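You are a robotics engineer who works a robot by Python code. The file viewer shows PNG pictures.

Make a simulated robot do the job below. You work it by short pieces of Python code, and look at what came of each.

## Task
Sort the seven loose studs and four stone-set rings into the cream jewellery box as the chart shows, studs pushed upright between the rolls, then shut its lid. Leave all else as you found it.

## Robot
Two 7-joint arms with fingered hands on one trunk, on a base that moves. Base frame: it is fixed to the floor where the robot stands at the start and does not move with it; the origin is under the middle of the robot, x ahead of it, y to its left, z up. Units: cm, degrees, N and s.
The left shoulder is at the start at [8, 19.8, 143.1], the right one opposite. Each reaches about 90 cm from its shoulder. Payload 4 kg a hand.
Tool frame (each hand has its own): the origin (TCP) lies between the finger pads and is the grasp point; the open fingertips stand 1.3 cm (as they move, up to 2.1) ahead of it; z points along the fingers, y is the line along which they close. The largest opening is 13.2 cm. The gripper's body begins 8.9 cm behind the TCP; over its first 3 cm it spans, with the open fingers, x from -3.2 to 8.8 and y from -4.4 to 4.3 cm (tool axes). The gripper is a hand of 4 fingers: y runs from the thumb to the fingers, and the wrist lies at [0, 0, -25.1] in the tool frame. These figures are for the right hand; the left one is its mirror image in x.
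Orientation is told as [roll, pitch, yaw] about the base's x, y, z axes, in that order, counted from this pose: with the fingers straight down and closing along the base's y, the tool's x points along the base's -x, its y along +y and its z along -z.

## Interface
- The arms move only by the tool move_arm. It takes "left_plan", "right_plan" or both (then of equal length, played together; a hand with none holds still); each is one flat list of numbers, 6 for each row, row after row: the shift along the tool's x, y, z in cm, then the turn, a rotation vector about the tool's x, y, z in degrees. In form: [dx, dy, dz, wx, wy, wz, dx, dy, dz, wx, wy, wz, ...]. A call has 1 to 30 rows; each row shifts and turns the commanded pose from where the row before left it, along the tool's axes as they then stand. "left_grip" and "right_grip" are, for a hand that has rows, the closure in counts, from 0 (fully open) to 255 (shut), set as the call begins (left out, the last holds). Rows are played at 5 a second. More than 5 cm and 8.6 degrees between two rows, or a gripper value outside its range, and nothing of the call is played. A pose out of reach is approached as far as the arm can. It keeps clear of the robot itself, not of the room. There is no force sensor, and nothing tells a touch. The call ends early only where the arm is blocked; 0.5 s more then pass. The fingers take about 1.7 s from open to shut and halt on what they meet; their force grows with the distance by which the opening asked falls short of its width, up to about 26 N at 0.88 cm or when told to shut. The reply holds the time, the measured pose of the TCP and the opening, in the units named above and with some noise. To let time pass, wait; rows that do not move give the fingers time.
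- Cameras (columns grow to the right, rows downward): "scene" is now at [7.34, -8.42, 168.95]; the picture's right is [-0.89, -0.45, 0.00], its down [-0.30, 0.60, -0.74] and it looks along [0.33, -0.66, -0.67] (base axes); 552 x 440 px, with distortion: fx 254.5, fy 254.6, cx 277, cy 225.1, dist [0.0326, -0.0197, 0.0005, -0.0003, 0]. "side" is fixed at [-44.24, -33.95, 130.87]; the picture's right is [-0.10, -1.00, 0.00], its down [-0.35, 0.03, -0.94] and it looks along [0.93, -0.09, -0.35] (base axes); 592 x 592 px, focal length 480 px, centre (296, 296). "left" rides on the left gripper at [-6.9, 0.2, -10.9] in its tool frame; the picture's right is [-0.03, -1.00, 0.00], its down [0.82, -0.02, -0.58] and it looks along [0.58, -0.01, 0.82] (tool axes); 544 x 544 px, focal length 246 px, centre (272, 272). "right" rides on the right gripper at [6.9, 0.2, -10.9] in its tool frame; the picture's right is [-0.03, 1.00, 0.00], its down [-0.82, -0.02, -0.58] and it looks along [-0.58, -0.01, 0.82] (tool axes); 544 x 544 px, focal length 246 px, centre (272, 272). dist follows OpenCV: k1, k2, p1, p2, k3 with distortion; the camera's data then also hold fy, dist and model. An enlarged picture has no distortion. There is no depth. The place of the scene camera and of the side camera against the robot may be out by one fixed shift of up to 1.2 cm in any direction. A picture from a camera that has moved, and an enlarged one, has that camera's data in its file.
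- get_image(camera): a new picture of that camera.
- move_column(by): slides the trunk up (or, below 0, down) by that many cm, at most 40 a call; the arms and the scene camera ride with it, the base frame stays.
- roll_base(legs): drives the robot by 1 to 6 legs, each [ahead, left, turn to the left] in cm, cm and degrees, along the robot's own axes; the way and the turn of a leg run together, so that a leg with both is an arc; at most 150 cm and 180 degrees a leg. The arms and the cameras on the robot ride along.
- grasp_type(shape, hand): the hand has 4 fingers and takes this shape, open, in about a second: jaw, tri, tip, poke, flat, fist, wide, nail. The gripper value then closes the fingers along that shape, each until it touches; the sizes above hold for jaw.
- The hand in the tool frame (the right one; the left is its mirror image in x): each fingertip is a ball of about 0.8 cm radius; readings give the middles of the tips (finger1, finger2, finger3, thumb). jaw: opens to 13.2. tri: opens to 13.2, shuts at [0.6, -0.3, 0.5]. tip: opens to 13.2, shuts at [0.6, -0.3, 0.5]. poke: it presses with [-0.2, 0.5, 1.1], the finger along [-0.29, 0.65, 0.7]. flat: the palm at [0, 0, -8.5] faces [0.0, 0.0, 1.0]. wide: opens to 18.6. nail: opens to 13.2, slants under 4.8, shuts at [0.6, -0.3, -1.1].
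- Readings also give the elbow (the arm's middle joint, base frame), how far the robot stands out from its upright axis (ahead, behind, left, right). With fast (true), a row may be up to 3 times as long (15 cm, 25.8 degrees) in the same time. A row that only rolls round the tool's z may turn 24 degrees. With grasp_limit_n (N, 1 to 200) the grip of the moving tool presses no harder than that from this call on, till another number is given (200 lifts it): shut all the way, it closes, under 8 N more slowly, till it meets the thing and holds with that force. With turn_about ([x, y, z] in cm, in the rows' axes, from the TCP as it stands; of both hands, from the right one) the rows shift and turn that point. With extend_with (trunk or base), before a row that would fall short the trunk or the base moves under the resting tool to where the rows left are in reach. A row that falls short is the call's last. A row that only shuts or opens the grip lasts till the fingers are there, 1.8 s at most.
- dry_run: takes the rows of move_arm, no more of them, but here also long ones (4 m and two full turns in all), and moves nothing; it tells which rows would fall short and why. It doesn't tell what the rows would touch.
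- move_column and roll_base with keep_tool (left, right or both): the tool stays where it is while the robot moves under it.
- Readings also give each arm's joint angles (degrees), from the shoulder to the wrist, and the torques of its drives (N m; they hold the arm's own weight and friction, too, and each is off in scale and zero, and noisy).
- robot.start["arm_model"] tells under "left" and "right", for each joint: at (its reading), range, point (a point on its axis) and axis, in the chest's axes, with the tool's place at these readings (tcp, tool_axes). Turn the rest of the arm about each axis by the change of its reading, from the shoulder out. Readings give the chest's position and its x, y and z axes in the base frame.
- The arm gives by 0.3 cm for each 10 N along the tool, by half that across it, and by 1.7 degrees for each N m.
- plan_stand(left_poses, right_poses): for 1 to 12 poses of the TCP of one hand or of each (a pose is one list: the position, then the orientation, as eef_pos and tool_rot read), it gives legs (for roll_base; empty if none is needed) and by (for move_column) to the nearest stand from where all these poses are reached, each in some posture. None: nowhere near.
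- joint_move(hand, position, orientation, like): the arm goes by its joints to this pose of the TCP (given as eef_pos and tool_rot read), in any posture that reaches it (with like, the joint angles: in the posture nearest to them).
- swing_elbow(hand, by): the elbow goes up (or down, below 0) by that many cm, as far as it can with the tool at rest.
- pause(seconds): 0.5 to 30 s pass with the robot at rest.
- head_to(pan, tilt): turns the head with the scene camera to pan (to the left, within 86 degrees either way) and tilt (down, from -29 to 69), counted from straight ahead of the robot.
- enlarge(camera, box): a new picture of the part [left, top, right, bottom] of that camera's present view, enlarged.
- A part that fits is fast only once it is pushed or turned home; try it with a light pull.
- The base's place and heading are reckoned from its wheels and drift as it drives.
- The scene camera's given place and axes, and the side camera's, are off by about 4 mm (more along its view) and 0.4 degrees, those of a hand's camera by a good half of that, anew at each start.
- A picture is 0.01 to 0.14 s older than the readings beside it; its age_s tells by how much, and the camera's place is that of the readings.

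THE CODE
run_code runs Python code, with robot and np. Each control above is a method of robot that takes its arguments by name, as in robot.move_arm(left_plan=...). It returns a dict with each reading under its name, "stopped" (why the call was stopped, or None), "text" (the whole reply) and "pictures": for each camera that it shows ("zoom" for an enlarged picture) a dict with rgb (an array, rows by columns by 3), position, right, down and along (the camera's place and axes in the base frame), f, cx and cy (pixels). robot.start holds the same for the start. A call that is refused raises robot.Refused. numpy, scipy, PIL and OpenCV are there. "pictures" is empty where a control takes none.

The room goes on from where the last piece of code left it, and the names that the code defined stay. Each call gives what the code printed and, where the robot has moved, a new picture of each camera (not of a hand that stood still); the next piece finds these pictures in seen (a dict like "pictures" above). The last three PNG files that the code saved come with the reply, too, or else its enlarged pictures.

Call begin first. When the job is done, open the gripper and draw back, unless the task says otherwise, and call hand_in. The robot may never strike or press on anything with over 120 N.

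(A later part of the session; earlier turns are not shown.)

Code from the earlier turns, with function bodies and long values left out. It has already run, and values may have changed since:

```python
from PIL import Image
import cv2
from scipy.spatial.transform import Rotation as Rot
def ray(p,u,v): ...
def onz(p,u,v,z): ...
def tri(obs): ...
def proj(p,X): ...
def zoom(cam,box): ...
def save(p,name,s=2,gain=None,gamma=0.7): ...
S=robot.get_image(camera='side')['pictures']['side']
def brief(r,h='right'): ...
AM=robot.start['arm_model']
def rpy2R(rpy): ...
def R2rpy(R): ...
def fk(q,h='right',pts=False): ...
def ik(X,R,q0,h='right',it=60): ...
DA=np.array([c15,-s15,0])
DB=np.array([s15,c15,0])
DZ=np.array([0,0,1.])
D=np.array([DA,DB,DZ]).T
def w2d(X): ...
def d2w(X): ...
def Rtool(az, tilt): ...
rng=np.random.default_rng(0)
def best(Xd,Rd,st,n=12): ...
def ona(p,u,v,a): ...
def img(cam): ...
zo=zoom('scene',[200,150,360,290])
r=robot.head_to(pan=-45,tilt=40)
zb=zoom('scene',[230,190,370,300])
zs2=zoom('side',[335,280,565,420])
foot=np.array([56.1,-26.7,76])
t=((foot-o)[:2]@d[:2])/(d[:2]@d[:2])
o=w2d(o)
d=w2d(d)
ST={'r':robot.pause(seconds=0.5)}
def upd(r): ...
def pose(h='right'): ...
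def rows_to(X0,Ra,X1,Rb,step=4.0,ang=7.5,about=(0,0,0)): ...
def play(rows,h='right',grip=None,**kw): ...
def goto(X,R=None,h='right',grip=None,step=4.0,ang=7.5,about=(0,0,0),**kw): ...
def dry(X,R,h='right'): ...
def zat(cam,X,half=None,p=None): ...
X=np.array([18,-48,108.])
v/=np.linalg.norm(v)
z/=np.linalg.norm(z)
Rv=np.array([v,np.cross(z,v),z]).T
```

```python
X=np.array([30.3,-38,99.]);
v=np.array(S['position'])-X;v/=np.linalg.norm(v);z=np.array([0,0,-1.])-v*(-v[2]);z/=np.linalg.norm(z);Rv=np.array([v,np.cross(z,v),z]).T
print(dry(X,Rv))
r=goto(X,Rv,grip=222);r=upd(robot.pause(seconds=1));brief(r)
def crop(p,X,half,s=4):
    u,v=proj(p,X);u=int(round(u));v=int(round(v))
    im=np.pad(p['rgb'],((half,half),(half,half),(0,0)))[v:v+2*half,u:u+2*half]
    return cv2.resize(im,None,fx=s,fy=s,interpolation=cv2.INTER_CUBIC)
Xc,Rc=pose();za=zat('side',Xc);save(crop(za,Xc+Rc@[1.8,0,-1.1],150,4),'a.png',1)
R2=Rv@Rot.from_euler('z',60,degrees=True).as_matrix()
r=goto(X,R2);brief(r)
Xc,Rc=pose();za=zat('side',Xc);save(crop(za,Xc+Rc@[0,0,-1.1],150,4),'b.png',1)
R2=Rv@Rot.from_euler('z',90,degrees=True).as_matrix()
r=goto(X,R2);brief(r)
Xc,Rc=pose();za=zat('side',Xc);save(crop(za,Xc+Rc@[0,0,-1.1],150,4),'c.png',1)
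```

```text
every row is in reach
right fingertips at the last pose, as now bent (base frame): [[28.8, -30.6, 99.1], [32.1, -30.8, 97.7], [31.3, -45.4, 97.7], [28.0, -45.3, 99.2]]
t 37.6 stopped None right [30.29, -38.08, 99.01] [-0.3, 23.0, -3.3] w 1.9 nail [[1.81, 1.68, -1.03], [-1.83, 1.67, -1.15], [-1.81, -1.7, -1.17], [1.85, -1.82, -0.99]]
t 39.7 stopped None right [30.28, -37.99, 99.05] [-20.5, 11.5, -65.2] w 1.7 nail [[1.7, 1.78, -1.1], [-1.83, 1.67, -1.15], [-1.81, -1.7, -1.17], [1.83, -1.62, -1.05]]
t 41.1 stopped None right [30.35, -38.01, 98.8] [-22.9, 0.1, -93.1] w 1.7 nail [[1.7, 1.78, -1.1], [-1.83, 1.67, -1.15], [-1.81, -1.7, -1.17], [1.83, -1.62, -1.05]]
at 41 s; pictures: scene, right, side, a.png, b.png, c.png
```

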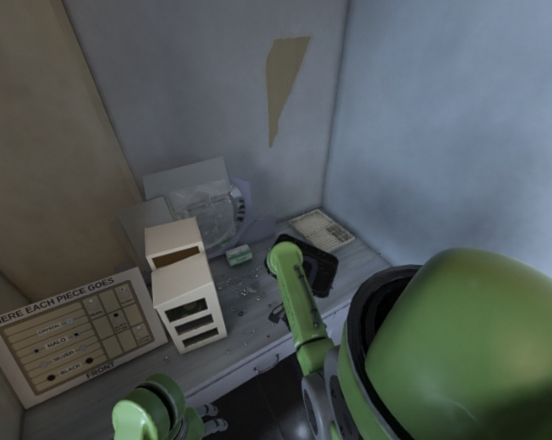

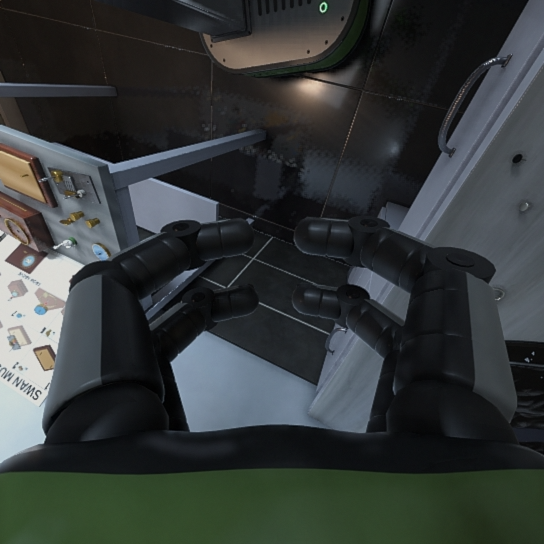

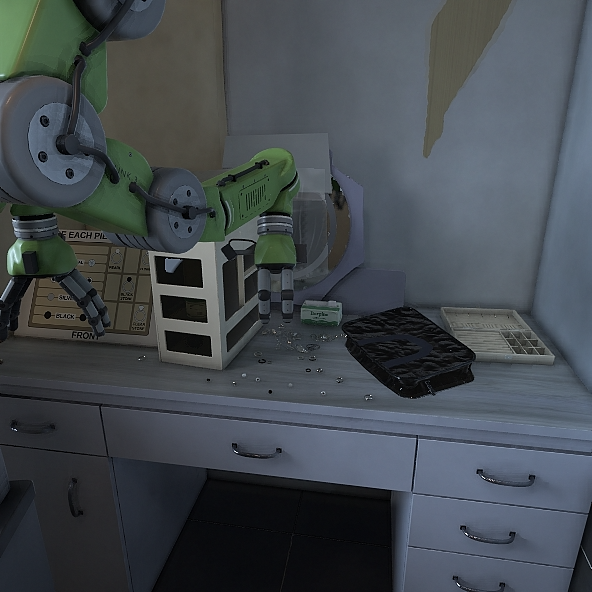

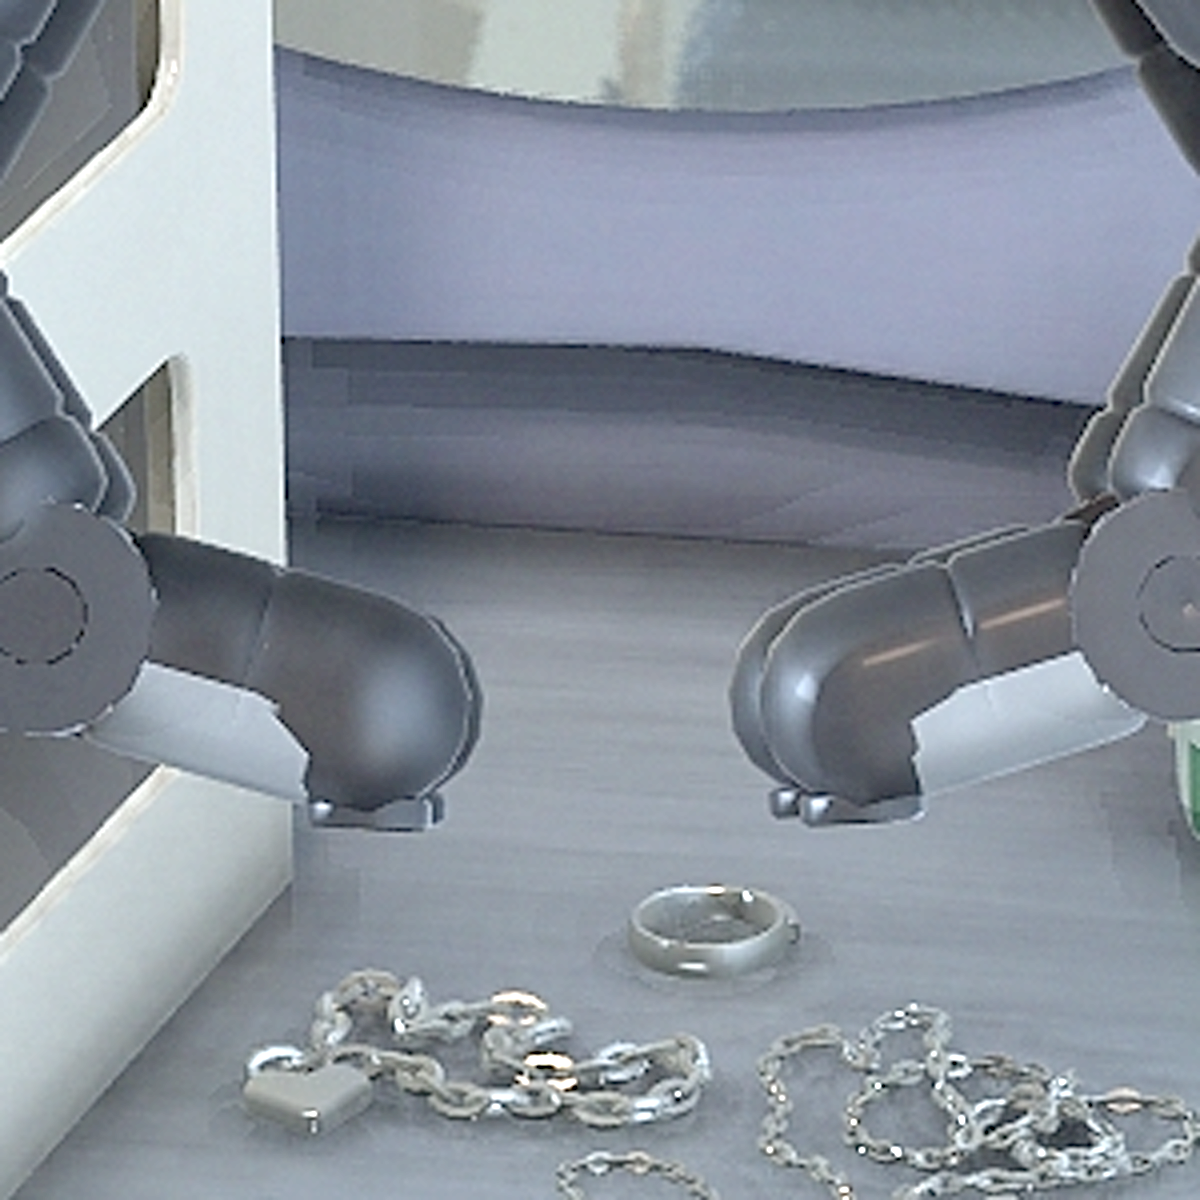

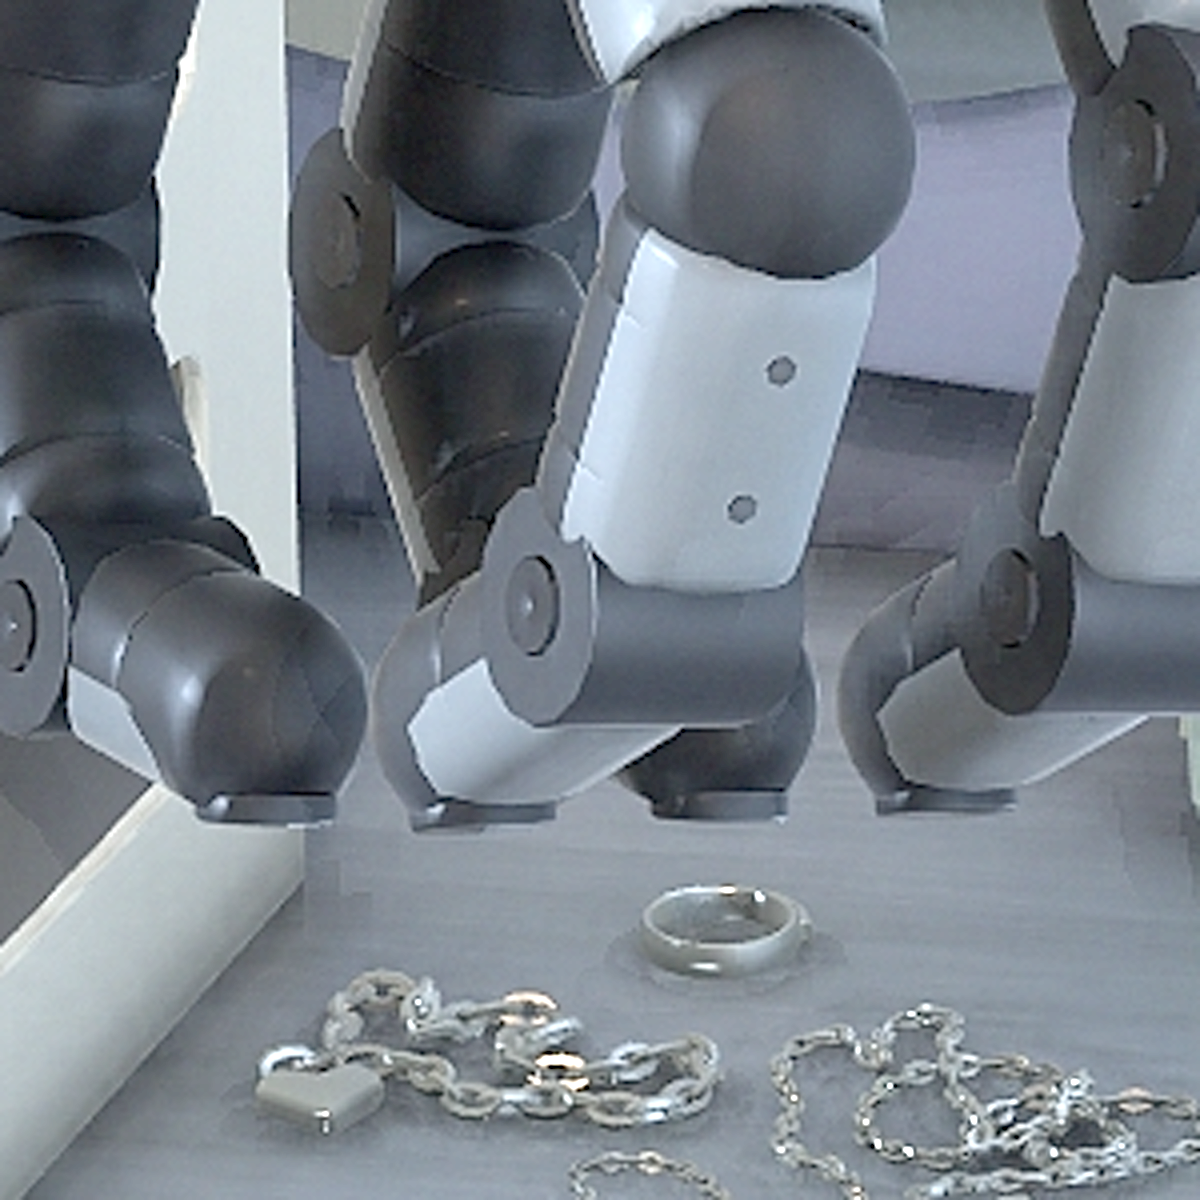

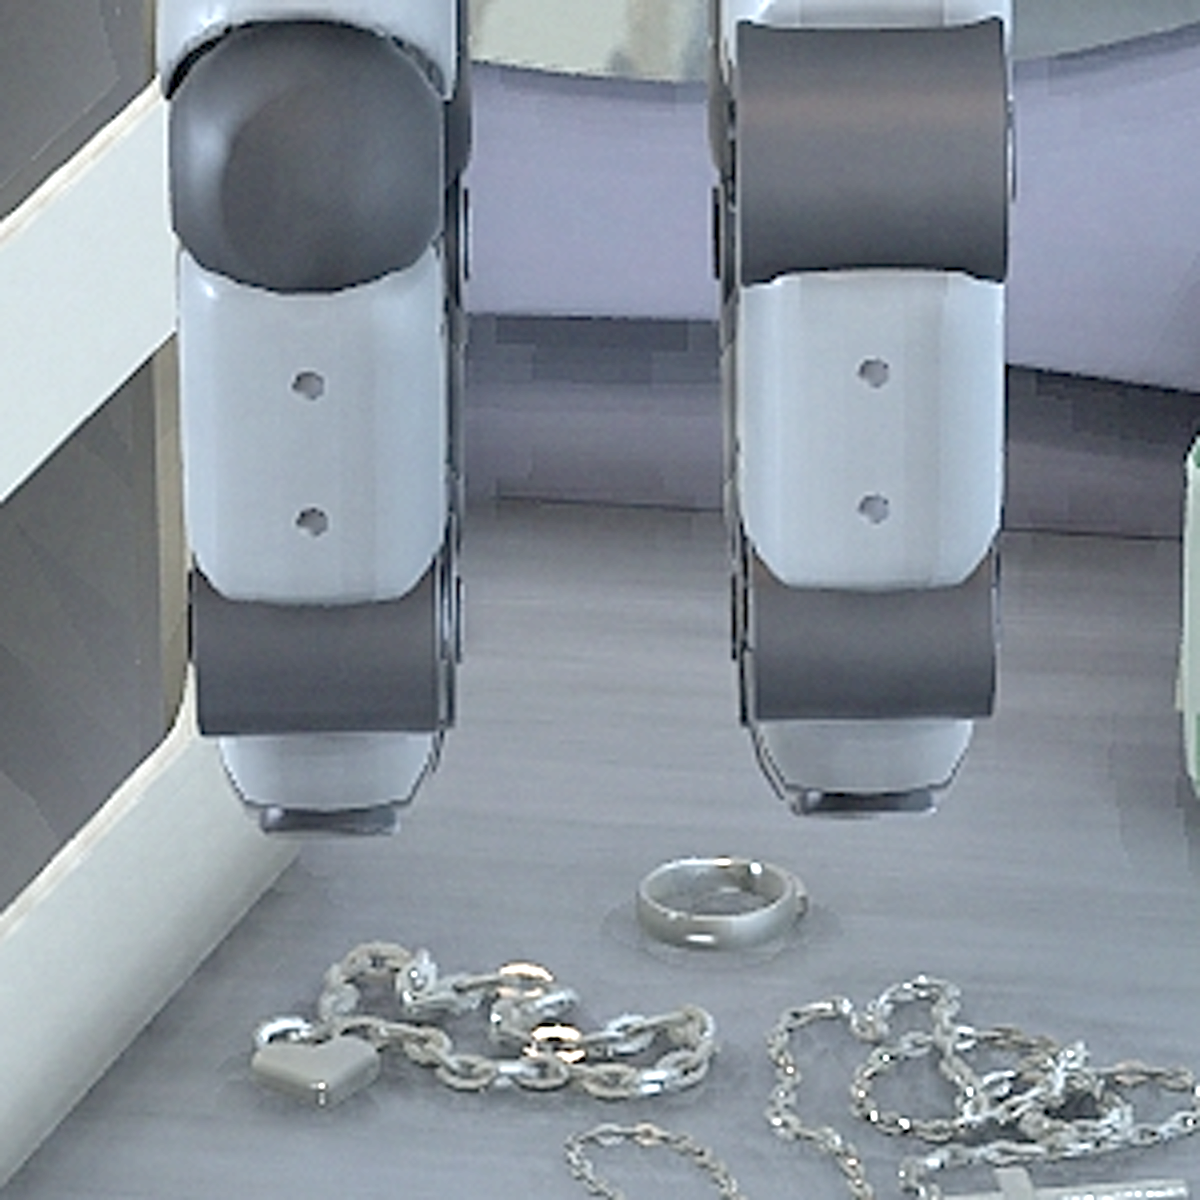

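```python
def chest():
    r=ST['r'];return np.array(r['chest position']),np.array(r['chest axes']).T
def fkw(q,h='right'):
    c,A=chest();X,R=fk(q,h);return c+A@X,A@R
print(ST['r']['right_joint angles'],ST['r']['chest position'])
for q in ([60,-28,55,88,115,154,-113],[80,-35,55,88,115,154,-113]):
    X,R,P,_=fk(q,'left',True);print(X.round(1),R2rpy(R).round(1),P.round(0).tolist())
# right: continuous tracking tests
def track(q,seq,st,h='right'):
    X0,Ra=fk(q,h)
    for n,X1,Rb in seq:
        X1=np.array(X1,float)-st;rv=Rot.from_matrix(Ra.T@Rb).as_rotvec();em=0
        for i in range(1,21):
            q,e=ik(X0+(X1-X0)*i/20,Ra@Rot.from_rotvec(rv*i/20).as_matrix(),q,h);em=max(em,e)
        print('  ',n,q.round().astype(int).tolist(),round(em,2));X0,Ra=X1,Rb
    return q
for st,X,R in [((2,-8,133),(55,-25,78),Rtool(0,70)),((36,-22,122),(86,-72,79),Rtool(0,5)),((36,-22,122),(86,-72,79),Rtool(90,5)),((36,-22,122),(86,-72,79),Rtool(180,5)),((36,-22,122),(86,-72,79),Rtool(-90,5))]:
    o=best(X,R,st,20);print(st,X,R[:,0].round(1))
    for sg in (1,-1): print('   ',[(round(m),q.round().astype(int).tolist()) for m,q in o if q[5]*sg>0][:2])
```

```text
[30.2, -32.3, 83.1, 47.4, 93.2, 165.0, 73.9] [0.15, -0.08, 143.37]
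[ 24.1  47.6 -43.7] [-1.000e-01  2.000e-01  1.021e+02] [[8.0, 20.0, 10.0], [8.0, 20.0, 0.0], [4.0, 13.0, -15.0], [9.0, 22.0, -28.0], [15.0, 31.0, -27.0], [24.0, 48.0, -19.0], [24.0, 48.0, -26.0]]
[ 12.6  45.9 -47.3] [  4.6   5.4 122.4] [[8.0, 20.0, 10.0], [8.0, 20.0, 0.0], [6.0, 10.0, -14.0], [8.0, 19.0, -28.0], [10.0, 30.0, -29.0], [13.0, 49.0, -22.0], [13.0, 48.0, -29.0]]
(2, -8, 133) (55, -25, 78) [0.3 0.  0.9]
    [(39, [-7, -27, 21, 74, 80, 8, 8]), (36, [-7, -30, 30, 68, 66, 8, 22])]
    [(14, [-7, -29, 27, 70, -105, -8, -158]), (10, [-7, -44, 74, 23, -154, -22, -102])]
(36, -22, 122) (86, -72, 79) [1.  0.  0.1]
    [(5, [37, 9, 58, 33, 143, 119, -167])]
    [(33, [37, 16, 35, 57, 51, -131, 101]), (26, [37, 25, 15, 72, 56, -138, 106])]
(36, -22, 122) (86, -72, 79) [0.  1.  0.1]
    [(4, [38, 20, 64, 6, 147, 113, 105]), (2, [38, 20, 65, 4, 147, 112, 106])]
    [(32, [38, 21, 40, 40, 52, -132, 11]), (28, [38, 19, 49, 30, 49, -126, 8])]
(36, -22, 122) (86, -72, 79) [-1.   0.   0.1]
    []
    [(30, [34, 24, 36, 42, 47, -134, -75]), (28, [34, 25, 33, 45, 48, -136, -74])]
(36, -22, 122) (86, -72, 79) [ 0.  -1.   0.1]
    [(9, [34, 10, 71, 11, 141, 109, -69]), (2, [34, 11, 75, 4, 143, 105, -67])]
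    [(12, [34, 34, -4, 82, 51, -142, -160]), (7, [34, 21, 26, 62, 46, -135, -165])]
at 41 s; pictures: none, as the robot has not moved
```

```python
def base_d():
    x,y,hd=ST['r']['robot x, y, heading'];return w2d([x,y,0])[:2],hd+15
def drive_to(a,b,hd=0):
    (a0,b0),h0=base_d();c,s=np.cos(np.radians(h0)),np.sin(np.radians(h0))
    da,db=a-a0,b-b0
    legs=[[float(c*da+s*db),float(-s*da+c*db),0.]]
    if abs(hd-h0)>0.6: legs.append([0,0,float(hd-h0)])
    r=upd(robot.roll_base(legs=legs));print('base',np.round(base_d()[0],2),round(base_d()[1],2),r['stopped']);return r
r=upd(robot.roll_base(legs=[[0,0,-14.9]]));print(r['stopped'])
drive_to(6,-8)
def rob2w(v):
    c,A=chest();return np.array([c[0],c[1],0])+A@np.array(v,float)
r=upd(robot.joint_move(hand='left',position=rob2w([14,44,100]).tolist(),orientation=[0,0,100],like=[75,-35,55,95,115,150,-113]))
print(r['text'])
r=upd(robot.head_to(pan=-25,tilt=55))
```

```text
None
base [ 6.   -7.89] -0.1 None
time_s: 48.0
left_eef_pos: [29.01, 28.51, 100.37]
left_tool_rot: [-0.2, 0.2, 100.1]
left_width: 13.17
left_shape: jaw
left_fingertips: [[-1.81, 7.44, 0.55], [1.86, 7.38, 0.5], [1.78, -7.39, 0.53], [-1.81, -7.4, 0.57]]
left_joint angles: [73.8, -47.4, 60.4, 101.0, 117.7, 151.1, -111.4]
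left_joint torques: [1.4, 1.47, 9.38, 6.79, -0.31, 0.07, 0.13]
left_elbow: [13.63, 3.32, 116.29]
right_eef_pos: [23.04, -53.52, 98.84]
right_tool_rot: [-23.0, 0.2, -107.6]
right_width: 1.7
right_shape: nail
right_fingertips: [[1.7, 1.78, -1.1], [-1.83, 1.67, -1.15], [-1.81, -1.7, -1.17], [1.83, -1.62, -1.05]]
right_joint angles: [30.2, -32.3, 83.1, 47.2, 93.5, 164.6, 74.1]
right_joint torques: [-0.27, 6.04, 14.76, 4.08, -0.04, -0.21, -0.13]
right_elbow: [10.66, -35.03, 121.44]
trunk travel left (down, up): [-84.2, -0.2]
robot x, y, heading: [3.73, -9.12, -15.1]
stands out: [46.1, 27.5, 52.0, 43.7]
chest position: [3.51, -9.3, 143.26]
chest axes: [[0.9667, -0.2557, -0.0007], [0.2557, 0.9667, 0.0003], [0.0006, -0.0004, 1.0]]
head pan, tilt: [-44.9, 40.0]
at 49 s; pictures: scene, right, left, side
```

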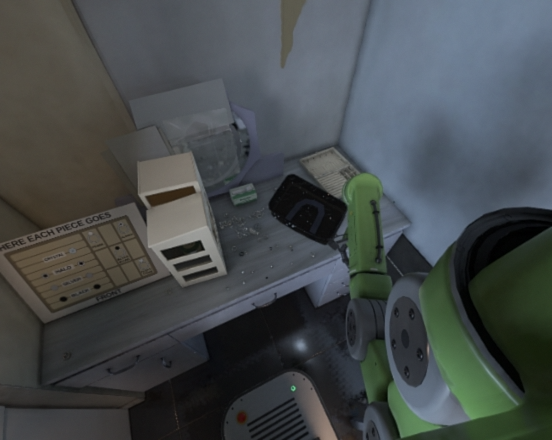

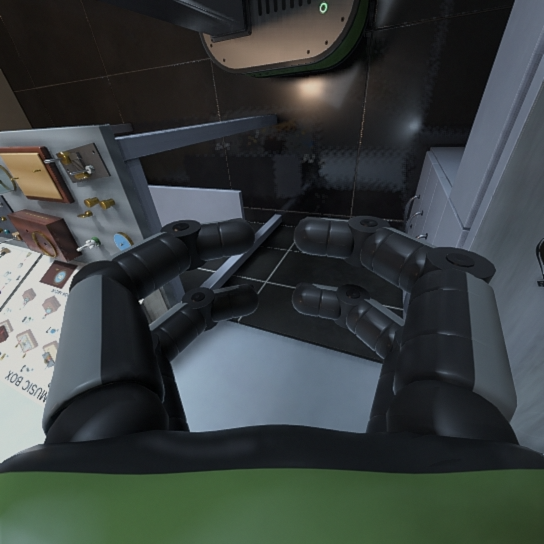

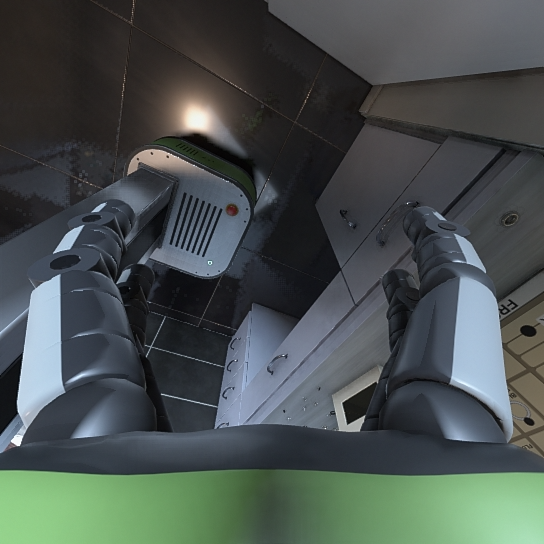

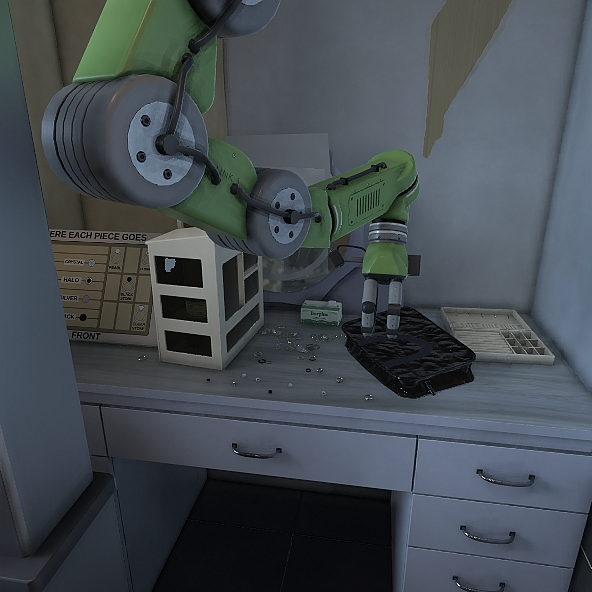

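```python
def st_d():
    c,A=chest();return w2d(c)
def ik_d(Xd,Rd,sg=-1,n=20,h='right',dz=0):
    c,A=chest();c=c+[0,0,dz];X=A.T@(d2w(Xd)-c);R=A.T@D@Rd;out=[];rg=np.array(AM[h]['range'])
    for i in range(n):
        q,e=ik(X,R,rng.uniform(rg[:,0],rg[:,1]),h)
        if e<0.1 and q[5]*sg>=0: out.append((round(np.minimum(q-rg[:,0],rg[:,1]-q).min()),q.round().astype(int).tolist()))
    out.sort(key=lambda a:-a[0]);return out
for X,R in [((46,-33,94),Rtool(0,35)),((55,-25,90),Rtool(0,35)),((55,-25,90),Rtool(0,10)),((55,-25,78),Rtool(0,70)),((55,-25,78),Rtool(0,60))]:
    for dz in (0,-10):
        print(X,R[:,0].round(2),dz,ik_d(X,R,-1,dz=dz)[:2],ik_d(X,R,1,dz=dz)[:2])
```

```text
(46, -33, 94) [0.82 0.   0.57] 0 [(22, [17, -31, 7, 125, 33, -80, 96]), (17, [17, -26, -1, 130, 33, -81, 96])] []
(46, -33, 94) [0.82 0.   0.57] -10 [(14, [17, -35, 22, 133, 42, -105, 109]), (9, [17, -57, 55, 113, 37, -92, 101])] [(7, [17, -38, 27, 130, 157, 103, -137]), (6, [17, -41, 32, 127, 158, 102, -136])]
(55, -25, 90) [0.82 0.   0.57] 0 [(41, [-6, -25, 23, 97, 16, -72, 116]), (40, [-6, -26, 25, 96, 16, -71, 116])] []
(55, -25, 90) [0.82 0.   0.57] -10 [(32, [-6, -20, 20, 115, 26, -97, 125]), (28, [-6, -38, 51, 95, 22, -87, 121])] [(18, [-6, -12, 6, 124, 146, 99, -115]), (14, [-6, -32, 41, 102, 150, 91, -111])]
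(55, -25, 90) [0.98 0.   0.17] 0 [(43, [-4, -13, 37, 76, 35, -109, 129]), (42, [-4, -13, 36, 77, 35, -110, 130])] [(18, [-4, -18, 49, 67, 146, 105, -119])]
(55, -25, 90) [0.98 0.   0.17] -10 [(31, [-4, -18, 54, 78, 47, -130, 141]), (11, [-4, -32, 84, 51, 37, -113, 131])] [(24, [-4, -26, 71, 64, 138, 121, -128]), (16, [-4, -30, 79, 56, 140, 117, -125])]
(55, -25, 78) [0.34 0.   0.94] 0 [(13, [-9, -4, -13, 66, -151, -26, -101]), (13, [-9, -9, -3, 61, -151, -26, -101])] [(37, [-9, -15, 11, 51, 14, 28, 67]), (29, [-9, -22, 32, 31, 9, 34, 69])]
(55, -25, 78) [0.34 0.   0.94] -10 [(29, [-9, -37, 32, 70, -119, -11, -142]), (27, [-9, -39, 35, 68, -123, -12, -138])] [(28, [-9, -38, 33, 70, 56, 11, 32]), (27, [-9, -23, 1, 91, 84, 10, 5])]
(55, -25, 78) [0.5  0.   0.87] 0 [(37, [-8, -25, 27, 52, -127, -10, -134]), (9, [-8, -5, -17, 81, -98, -8, -163])] [(38, [-8, -28, 37, 43, 36, 13, 52]), (37, [-8, -29, 40, 39, 33, 14, 55])]
(55, -25, 78) [0.5  0.   0.87] -10 [(22, [-8, -20, -4, 102, -16, -22, 120]), (6, [-8, -58, 89, 22, -132, -11, -129])] [(22, [-8, -43, 44, 70, 142, 14, -56]), (20, [-8, -42, 41, 72, 144, 15, -58])]
at 49 s; pictures: none, as the robot has not moved
```

```python
def jm(Xd,Rd,like,h='right'):
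    r=upd(robot.joint_move(hand=h,position=d2w(Xd).tolist(),orientation=R2rpy(D@Rd).tolist(),like=[float(v) for v in like]));return r
def gd(Xd,Rd=None,h='right',**kw):
    return goto(d2w(Xd),None if Rd is None else D@Rd,h,**kw)
def pd(h='right'):
    X,R=pose(h);return w2d(X),D.T@R
def bd(h='right'):
    r=ST['r'];X,R=pd(h);print('t',r['time_s'],r['stopped'],h,'desk',X.round(2),'x',R[:,0].round(3),'z',R[:,2].round(3),'w',r[h+'_width'],r[h+'_fingertips'],'q',r[h+'_joint angles'],'chest',r['chest position'][2])
upd(robot.grasp_type(shape='jaw',hand='right'))
jm((46,-33,96),Rtool(0,35),[17,-31,17,115,33,-80,96]);bd()
gd((57,-25,90),Rtool(0,35));bd()
P1=img('right');save(P1,'a.png',2)
```

```text
Traceback (most recent call last):
  File "code19", line 10, in <module>
    jm((46,-33,96),Rtool(0,35),[17,-31,17,115,33,-80,96]);bd()
    ~~^^^^^^^^^^^^^^^^^^^^^^^^^^^^^^^^^^^^^^^^^^^^^^^^^^^
  File "code19", line 2, in jm
    r=upd(robot.joint_move(hand=h,position=d2w(Xd).tolist(),orientation=R2rpy(D@Rd).tolist(),like=[float(v) for v in like]));return r
          ~~~~~~~~~~~~~~~~^^^^^^^^^^^^^^^^^^^^^^^^^^^^^^^^^^^^^^^^^^^^^^^^^^^^^^^^^^^^^^^^^^^^^^^^^^^^^^^^^^^^^^^^^^^^^^^^^
Refused: it found no way there; nothing moved
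at 50 s; pictures: scene, right, side
```

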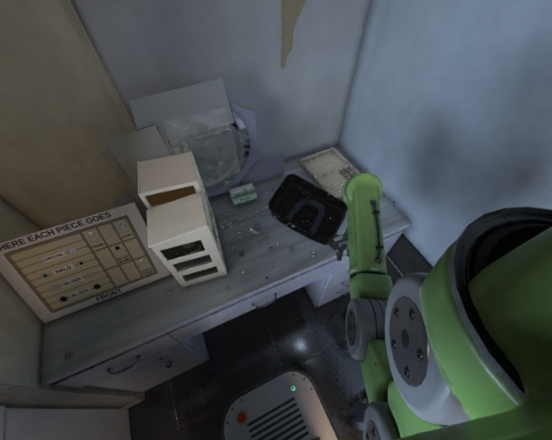

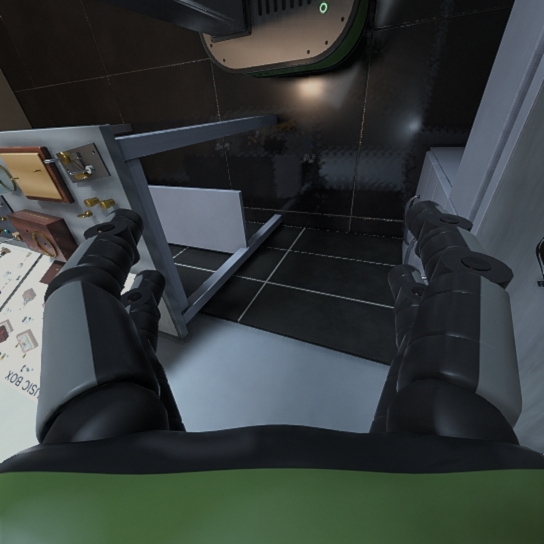

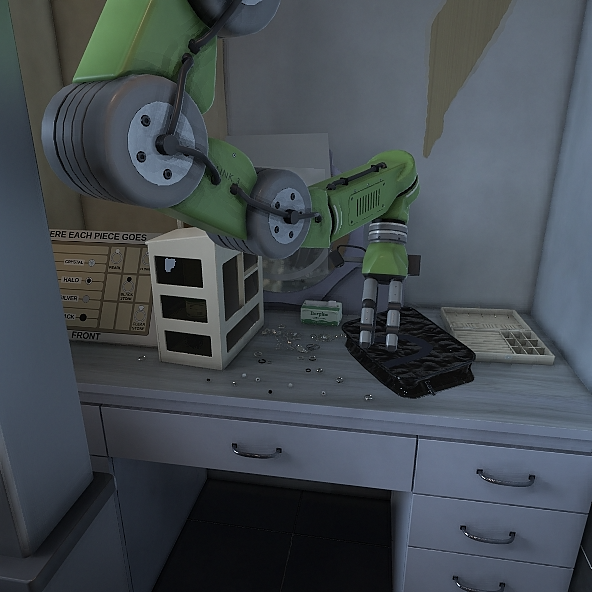

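```python
def jrows(q1,h='right',q0=None,show=True):
    q0=np.array(q0 if q0 is not None else ST['r'][h+'_joint angles'],float);q1=np.array(q1,float)
    n=int(max(2,np.abs(q1-q0).max()/3));Ps=[fkw(q0+(q1-q0)*i/n,h) for i in range(n+1)]
    rows=[];Xp,Rp_=Ps[0];last=0
    for i in range(1,n+1):
        nxt=Ps[min(i+1,n)]
        big=np.linalg.norm(nxt[0]-Xp)>4 or np.degrees(Rot.from_matrix(Rp_.T@nxt[1]).magnitude())>7.5 or (i-last)>=3
        if big or i==n:
            rows+=rows_to(Xp,Rp_,*Ps[i]);Xp,Rp_=Ps[i];last=i
    if show: print('path',[w2d(p[0]).round(0).tolist() for p in Ps[::max(1,n//8)]],len(rows))
    return rows
for X,R in [((50,-25,95),Rtool(0,70)),((55,-25,90),Rtool(0,45))]:
    print(ik_d(X,R,1)[:3],ik_d(X,R,-1)[:3])
q1=ik_d((50,-28,95),Rtool(0,70),1)[0][1];print(q1)
rows=jrows(q1)
print(robot.dry_run(right_plan=[float(v) for row in rows[:30] for v in row])['text'])
```

```text
[(29, [-12, -37, 4, 110, 120, 16, -35]), (26, [-12, -35, 0, 112, 121, 16, -35]), (25, [-12, -41, 11, 106, 118, 15, -32])] [(20, [-12, -34, -1, 113, -50, -16, 152]), (14, [-12, -28, -12, 119, -49, -16, 151]), (11, [-12, -27, -15, 120, -49, -16, 151])]
[] [(39, [-6, -25, 13, 103, 8, -54, 114]), (37, [-6, -29, 21, 98, 7, -53, 113]), (32, [-6, -34, 30, 92, 7, -51, 113])]
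[2, -61, 50, 80, -47, 2, 136]
path [[36.0, -46.0, 99.0], [31.0, -54.0, 101.0], [30.0, -60.0, 108.0], [34.0, -62.0, 117.0], [41.0, -58.0, 124.0], [48.0, -50.0, 125.0], [54.0, -41.0, 122.0], [57.0, -32.0, 114.0], [55.0, -28.0, 104.0], [50.0, -28.0, 95.0]] 54
every row is in reach
right fingertips at the last pose, as now bent (base frame): [[33.6, -66.8, 120.1], [37.0, -65.8, 120.1], [34.4, -56.7, 131.3], [31.0, -57.6, 131.4]]
at 50 s; pictures: scene, side
```

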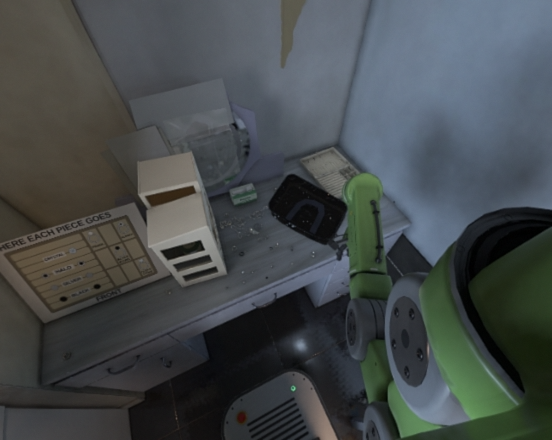

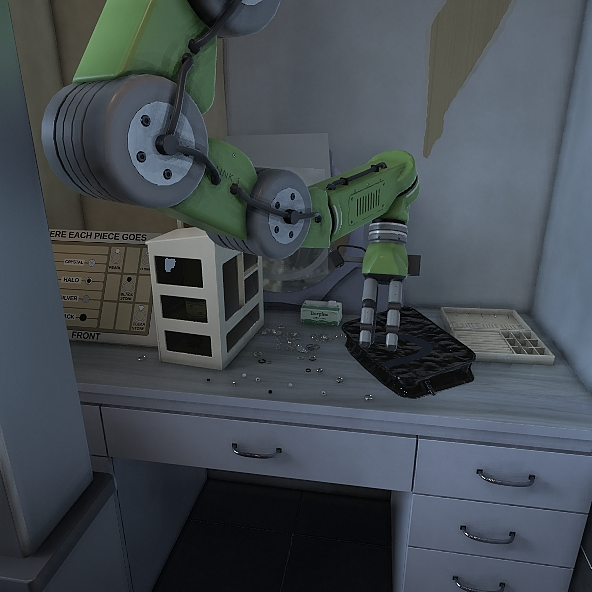

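```python
r=play(jrows([15,-35,25,95,50,10,60]));bd()
try:
    jm((50,-33,92),Rtool(0,35),[12,-28,15,105,30,-72,100]);bd()
except robot.Refused as e: print(e)
```

```text
path [[36.0, -46.0, 99.0], [33.0, -52.0, 99.0], [33.0, -58.0, 101.0], [34.0, -63.0, 104.0], [38.0, -64.0, 108.0], [44.0, -63.0, 111.0], [49.0, -59.0, 113.0], [54.0, -53.0, 112.0], [57.0, -46.0, 109.0]] 51
STOPPED stopped in row 5 (right hand): the arm was blocked (arm near the robot's body); the commanded pose is now the measured one
t 58.8 stopped in row 5 (right hand): the arm was blocked (arm near the robot's body); the commanded pose is now the measured one right desk [ 46.21 -61.94 112.16] x [-0.954 -0.227  0.194] z [ 0.249 -0.964  0.092] w 13.12 [[1.81, 7.44, 0.5], [-1.8, 7.38, 0.54], [-1.83, -7.42, 0.46], [1.77, -7.44, 0.47]] q [20.8, -42.8, 63.8, 63.9, 62.2, 65.7, 70.8] chest 143.04
t 60.2 stopped (right hand): the arm was blocked (arm near the robot's body); the commanded pose is now the measured one right desk [ 52.06 -58.75 114.16] x [-0.85  -0.411  0.331] z [ 0.481 -0.861  0.167] w 13.12 [[1.81, 7.44, 0.5], [-1.8, 7.38, 0.54], [-1.83, -7.42, 0.46], [1.77, -7.44, 0.47]] q [19.8, -42.6, 61.6, 67.1, 58.4, 50.3, 73.4] chest 142.65
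at 60 s; pictures: scene, right, side
```

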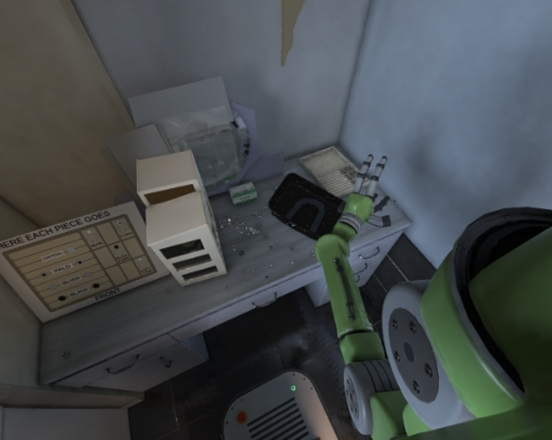

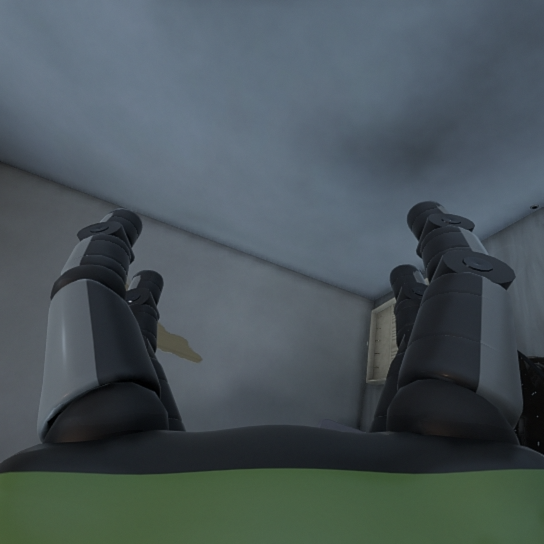

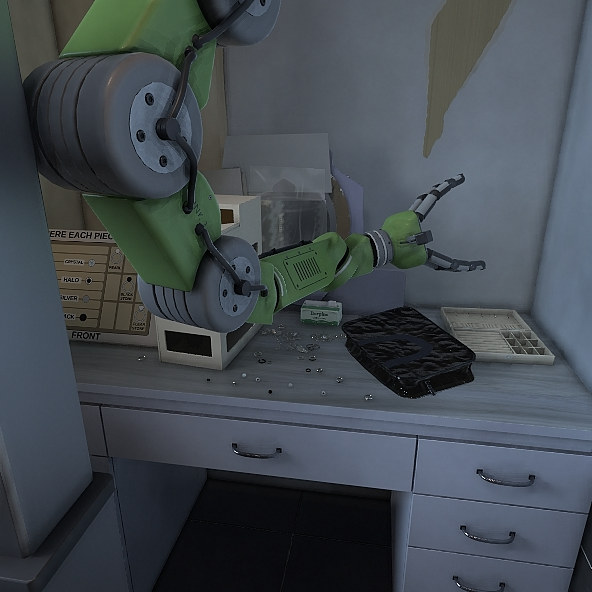

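```python
r=play(jrows([22,-22,35,72,50,12,75]));bd()
```

```text
path [[52.0, -59.0, 114.0], [53.0, -58.0, 114.0], [54.0, -58.0, 113.0], [56.0, -57.0, 113.0], [57.0, -57.0, 112.0], [58.0, -56.0, 112.0], [59.0, -56.0, 111.0], [60.0, -55.0, 110.0], [61.0, -54.0, 109.0], [62.0, -54.0, 109.0], [63.0, -53.0, 108.0], [64.0, -52.0, 107.0], [64.0, -52.0, 106.0]] 6
t 62.7 None right desk [ 64.48 -51.67 106.29] x [-0.344 -0.557  0.756] z [ 0.865 -0.5    0.025] w 13.12 [[1.81, 7.44, 0.5], [-1.8, 7.38, 0.54], [-1.83, -7.42, 0.46], [1.77, -7.44, 0.47]] q [21.7, -28.4, 49.0, 61.5, 38.8, 14.6, 85.3] chest 142.64
at 63 s; pictures: scene, right, side
```

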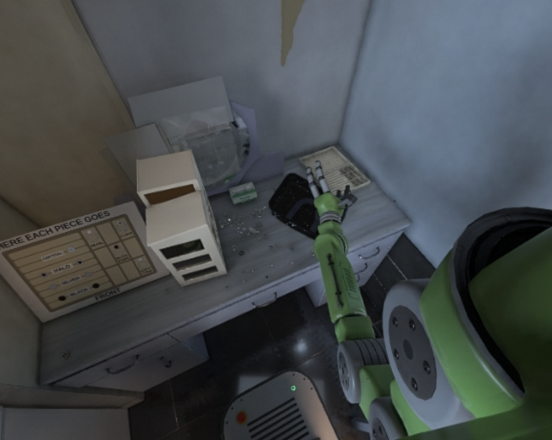

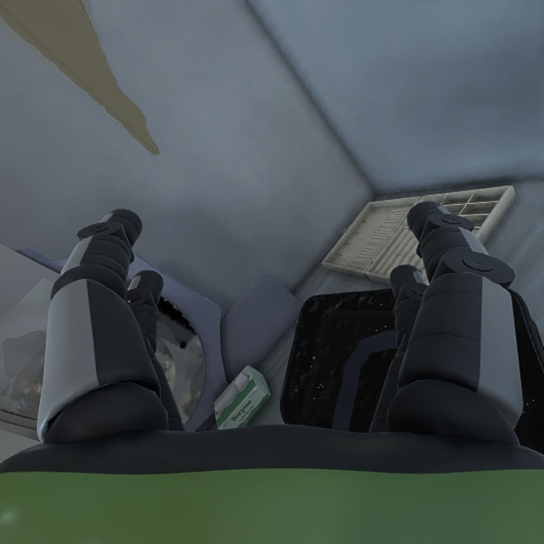

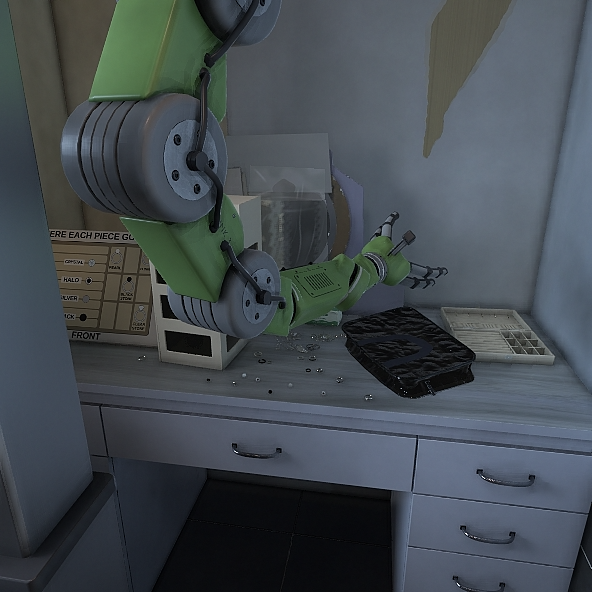

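```python
o=ik_d((58,-38,94),Rtool(0,35),-1);print(o[:3])
jm((58,-38,94),Rtool(0,35),o[0][1]);bd()
P1=img('right');save(P1,'a.png',2)
```

```text
[(49, [19, -17, 25, 96, 36, -85, 95]), (33, [19, -8, 7, 108, 37, -88, 97]), (7, [19, -47, 88, 44, 30, -61, 82])]
t 65.1 None right desk [ 57.96 -38.    94.  ] x [ 0.816 -0.004  0.578] z [ 0.578 -0.005 -0.816] w 13.12 [[1.81, 7.44, 0.5], [-1.8, 7.38, 0.54], [-1.83, -7.42, 0.46], [1.77, -7.44, 0.47]] q [19.0, -28.3, 46.9, 84.7, 35.0, -82.8, 94.5] chest 140.56
at 65 s; pictures: scene, right, side, a.png
```

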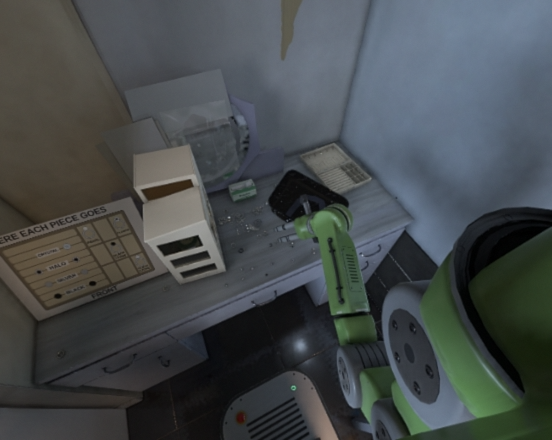

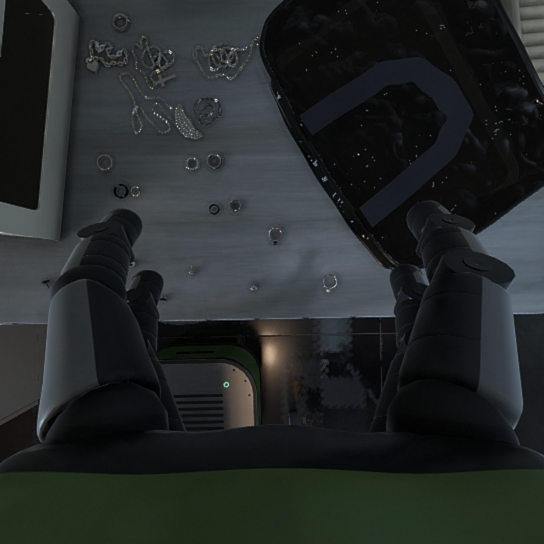

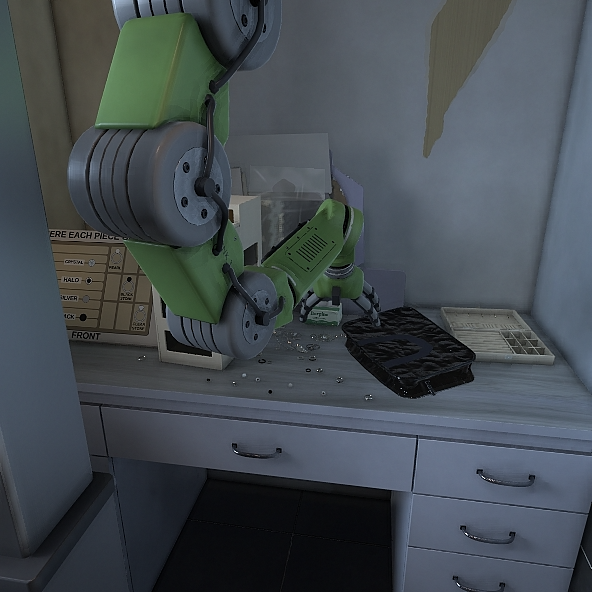

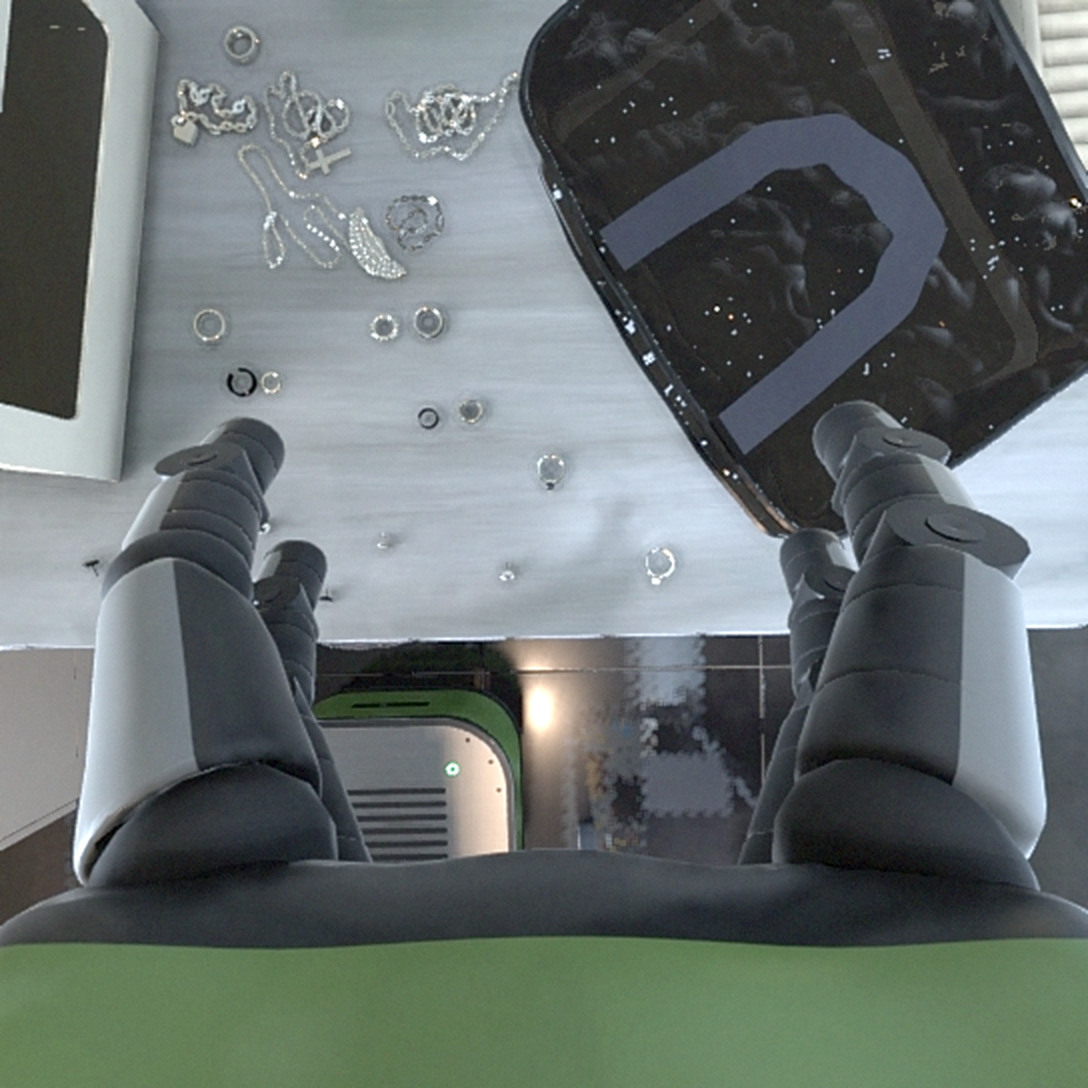

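```python
def ortho(p,ac,bc,half,z,px=1000,grid=1.0,halfb=None):
    halfb=halfb or half; s=px/(2*halfb);H=int(2*half*s)
    jj,ii=np.meshgrid(np.arange(px),np.arange(H))
    A=ac+half-(ii+.5)/s;B=bc+halfb-(jj+.5)/s
    W=A[...,None]*DA+B[...,None]*DB+z*DZ-p['position']
    zz=W@p['along'];u=p['cx']+p['f']*(W@p['right'])/zz-.5;v=p['cy']+p['f']*(W@p['down'])/zz-.5
    im=cv2.remap(p['rgb'],u.astype(np.float32),v.astype(np.float32),cv2.INTER_CUBIC).astype(float)/255
    g=min(3,0.95/max(np.percentile(im,99.7),.05));im=(np.clip(im*g,0,1)**.75*255).astype(np.uint8).copy()
    if grid:
        for a in np.arange(np.ceil((ac-half)/grid)*grid,ac+half,grid):
            y=int((ac+half-a)*s);cv2.line(im,(0,y),(14,y),(255,0,0),1);cv2.putText(im,'%g'%round(a,2),(16,y+4),0,.42,(255,0,0),1)
            for b in np.arange(np.ceil((bc-halfb)/grid)*grid,bc+halfb,grid): cv2.circle(im,(int((bc+halfb-b)*s),y),1,(255,0,0),-1)
        for b in np.arange(np.ceil((bc-halfb)/grid)*grid,bc+halfb,grid):
            x=int((bc+halfb-b)*s);cv2.line(im,(x,0),(x,14),(255,0,0),1);cv2.putText(im,'%g'%round(b,2),(x-16,27),0,.42,(255,0,0),1)
    return im
def put(im,name): Image.fromarray(im).save(name)
gd((53,-21,86),Rtool(0,35));bd()
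Za=zat('right',d2w((57,-20.5,76)),80);save(Za,'a.png',2)
gd((51,-27,86),Rtool(0,35));bd()
Zb=zat('right',d2w((56,-24,76)),80);save(Zb,'b.png',2)
```

```text
t 66.7 None right desk [ 52.68 -20.85  85.9 ] x [0.824 0.007 0.566] z [ 0.566  0.001 -0.824] w 13.12 [[1.81, 7.44, 0.5], [-1.8, 7.38, 0.54], [-1.83, -7.42, 0.46], [1.77, -7.44, 0.47]] q [-15.5, -36.2, 41.2, 83.3, 6.9, -64.7, 126.4] chest 141.09
t 68.2 None right desk [ 51.25 -27.12  86.02] x [ 0.819 -0.004  0.574] z [ 0.574  0.002 -0.819] w 13.12 [[1.81, 7.44, 0.5], [-1.8, 7.38, 0.54], [-1.83, -7.42, 0.46], [1.77, -7.44, 0.47]] q [-1.1, -41.1, 41.6, 85.5, 15.4, -59.7, 107.6] chest 141.66
at 68 s; pictures: scene, right, side, a.png, b.png
```

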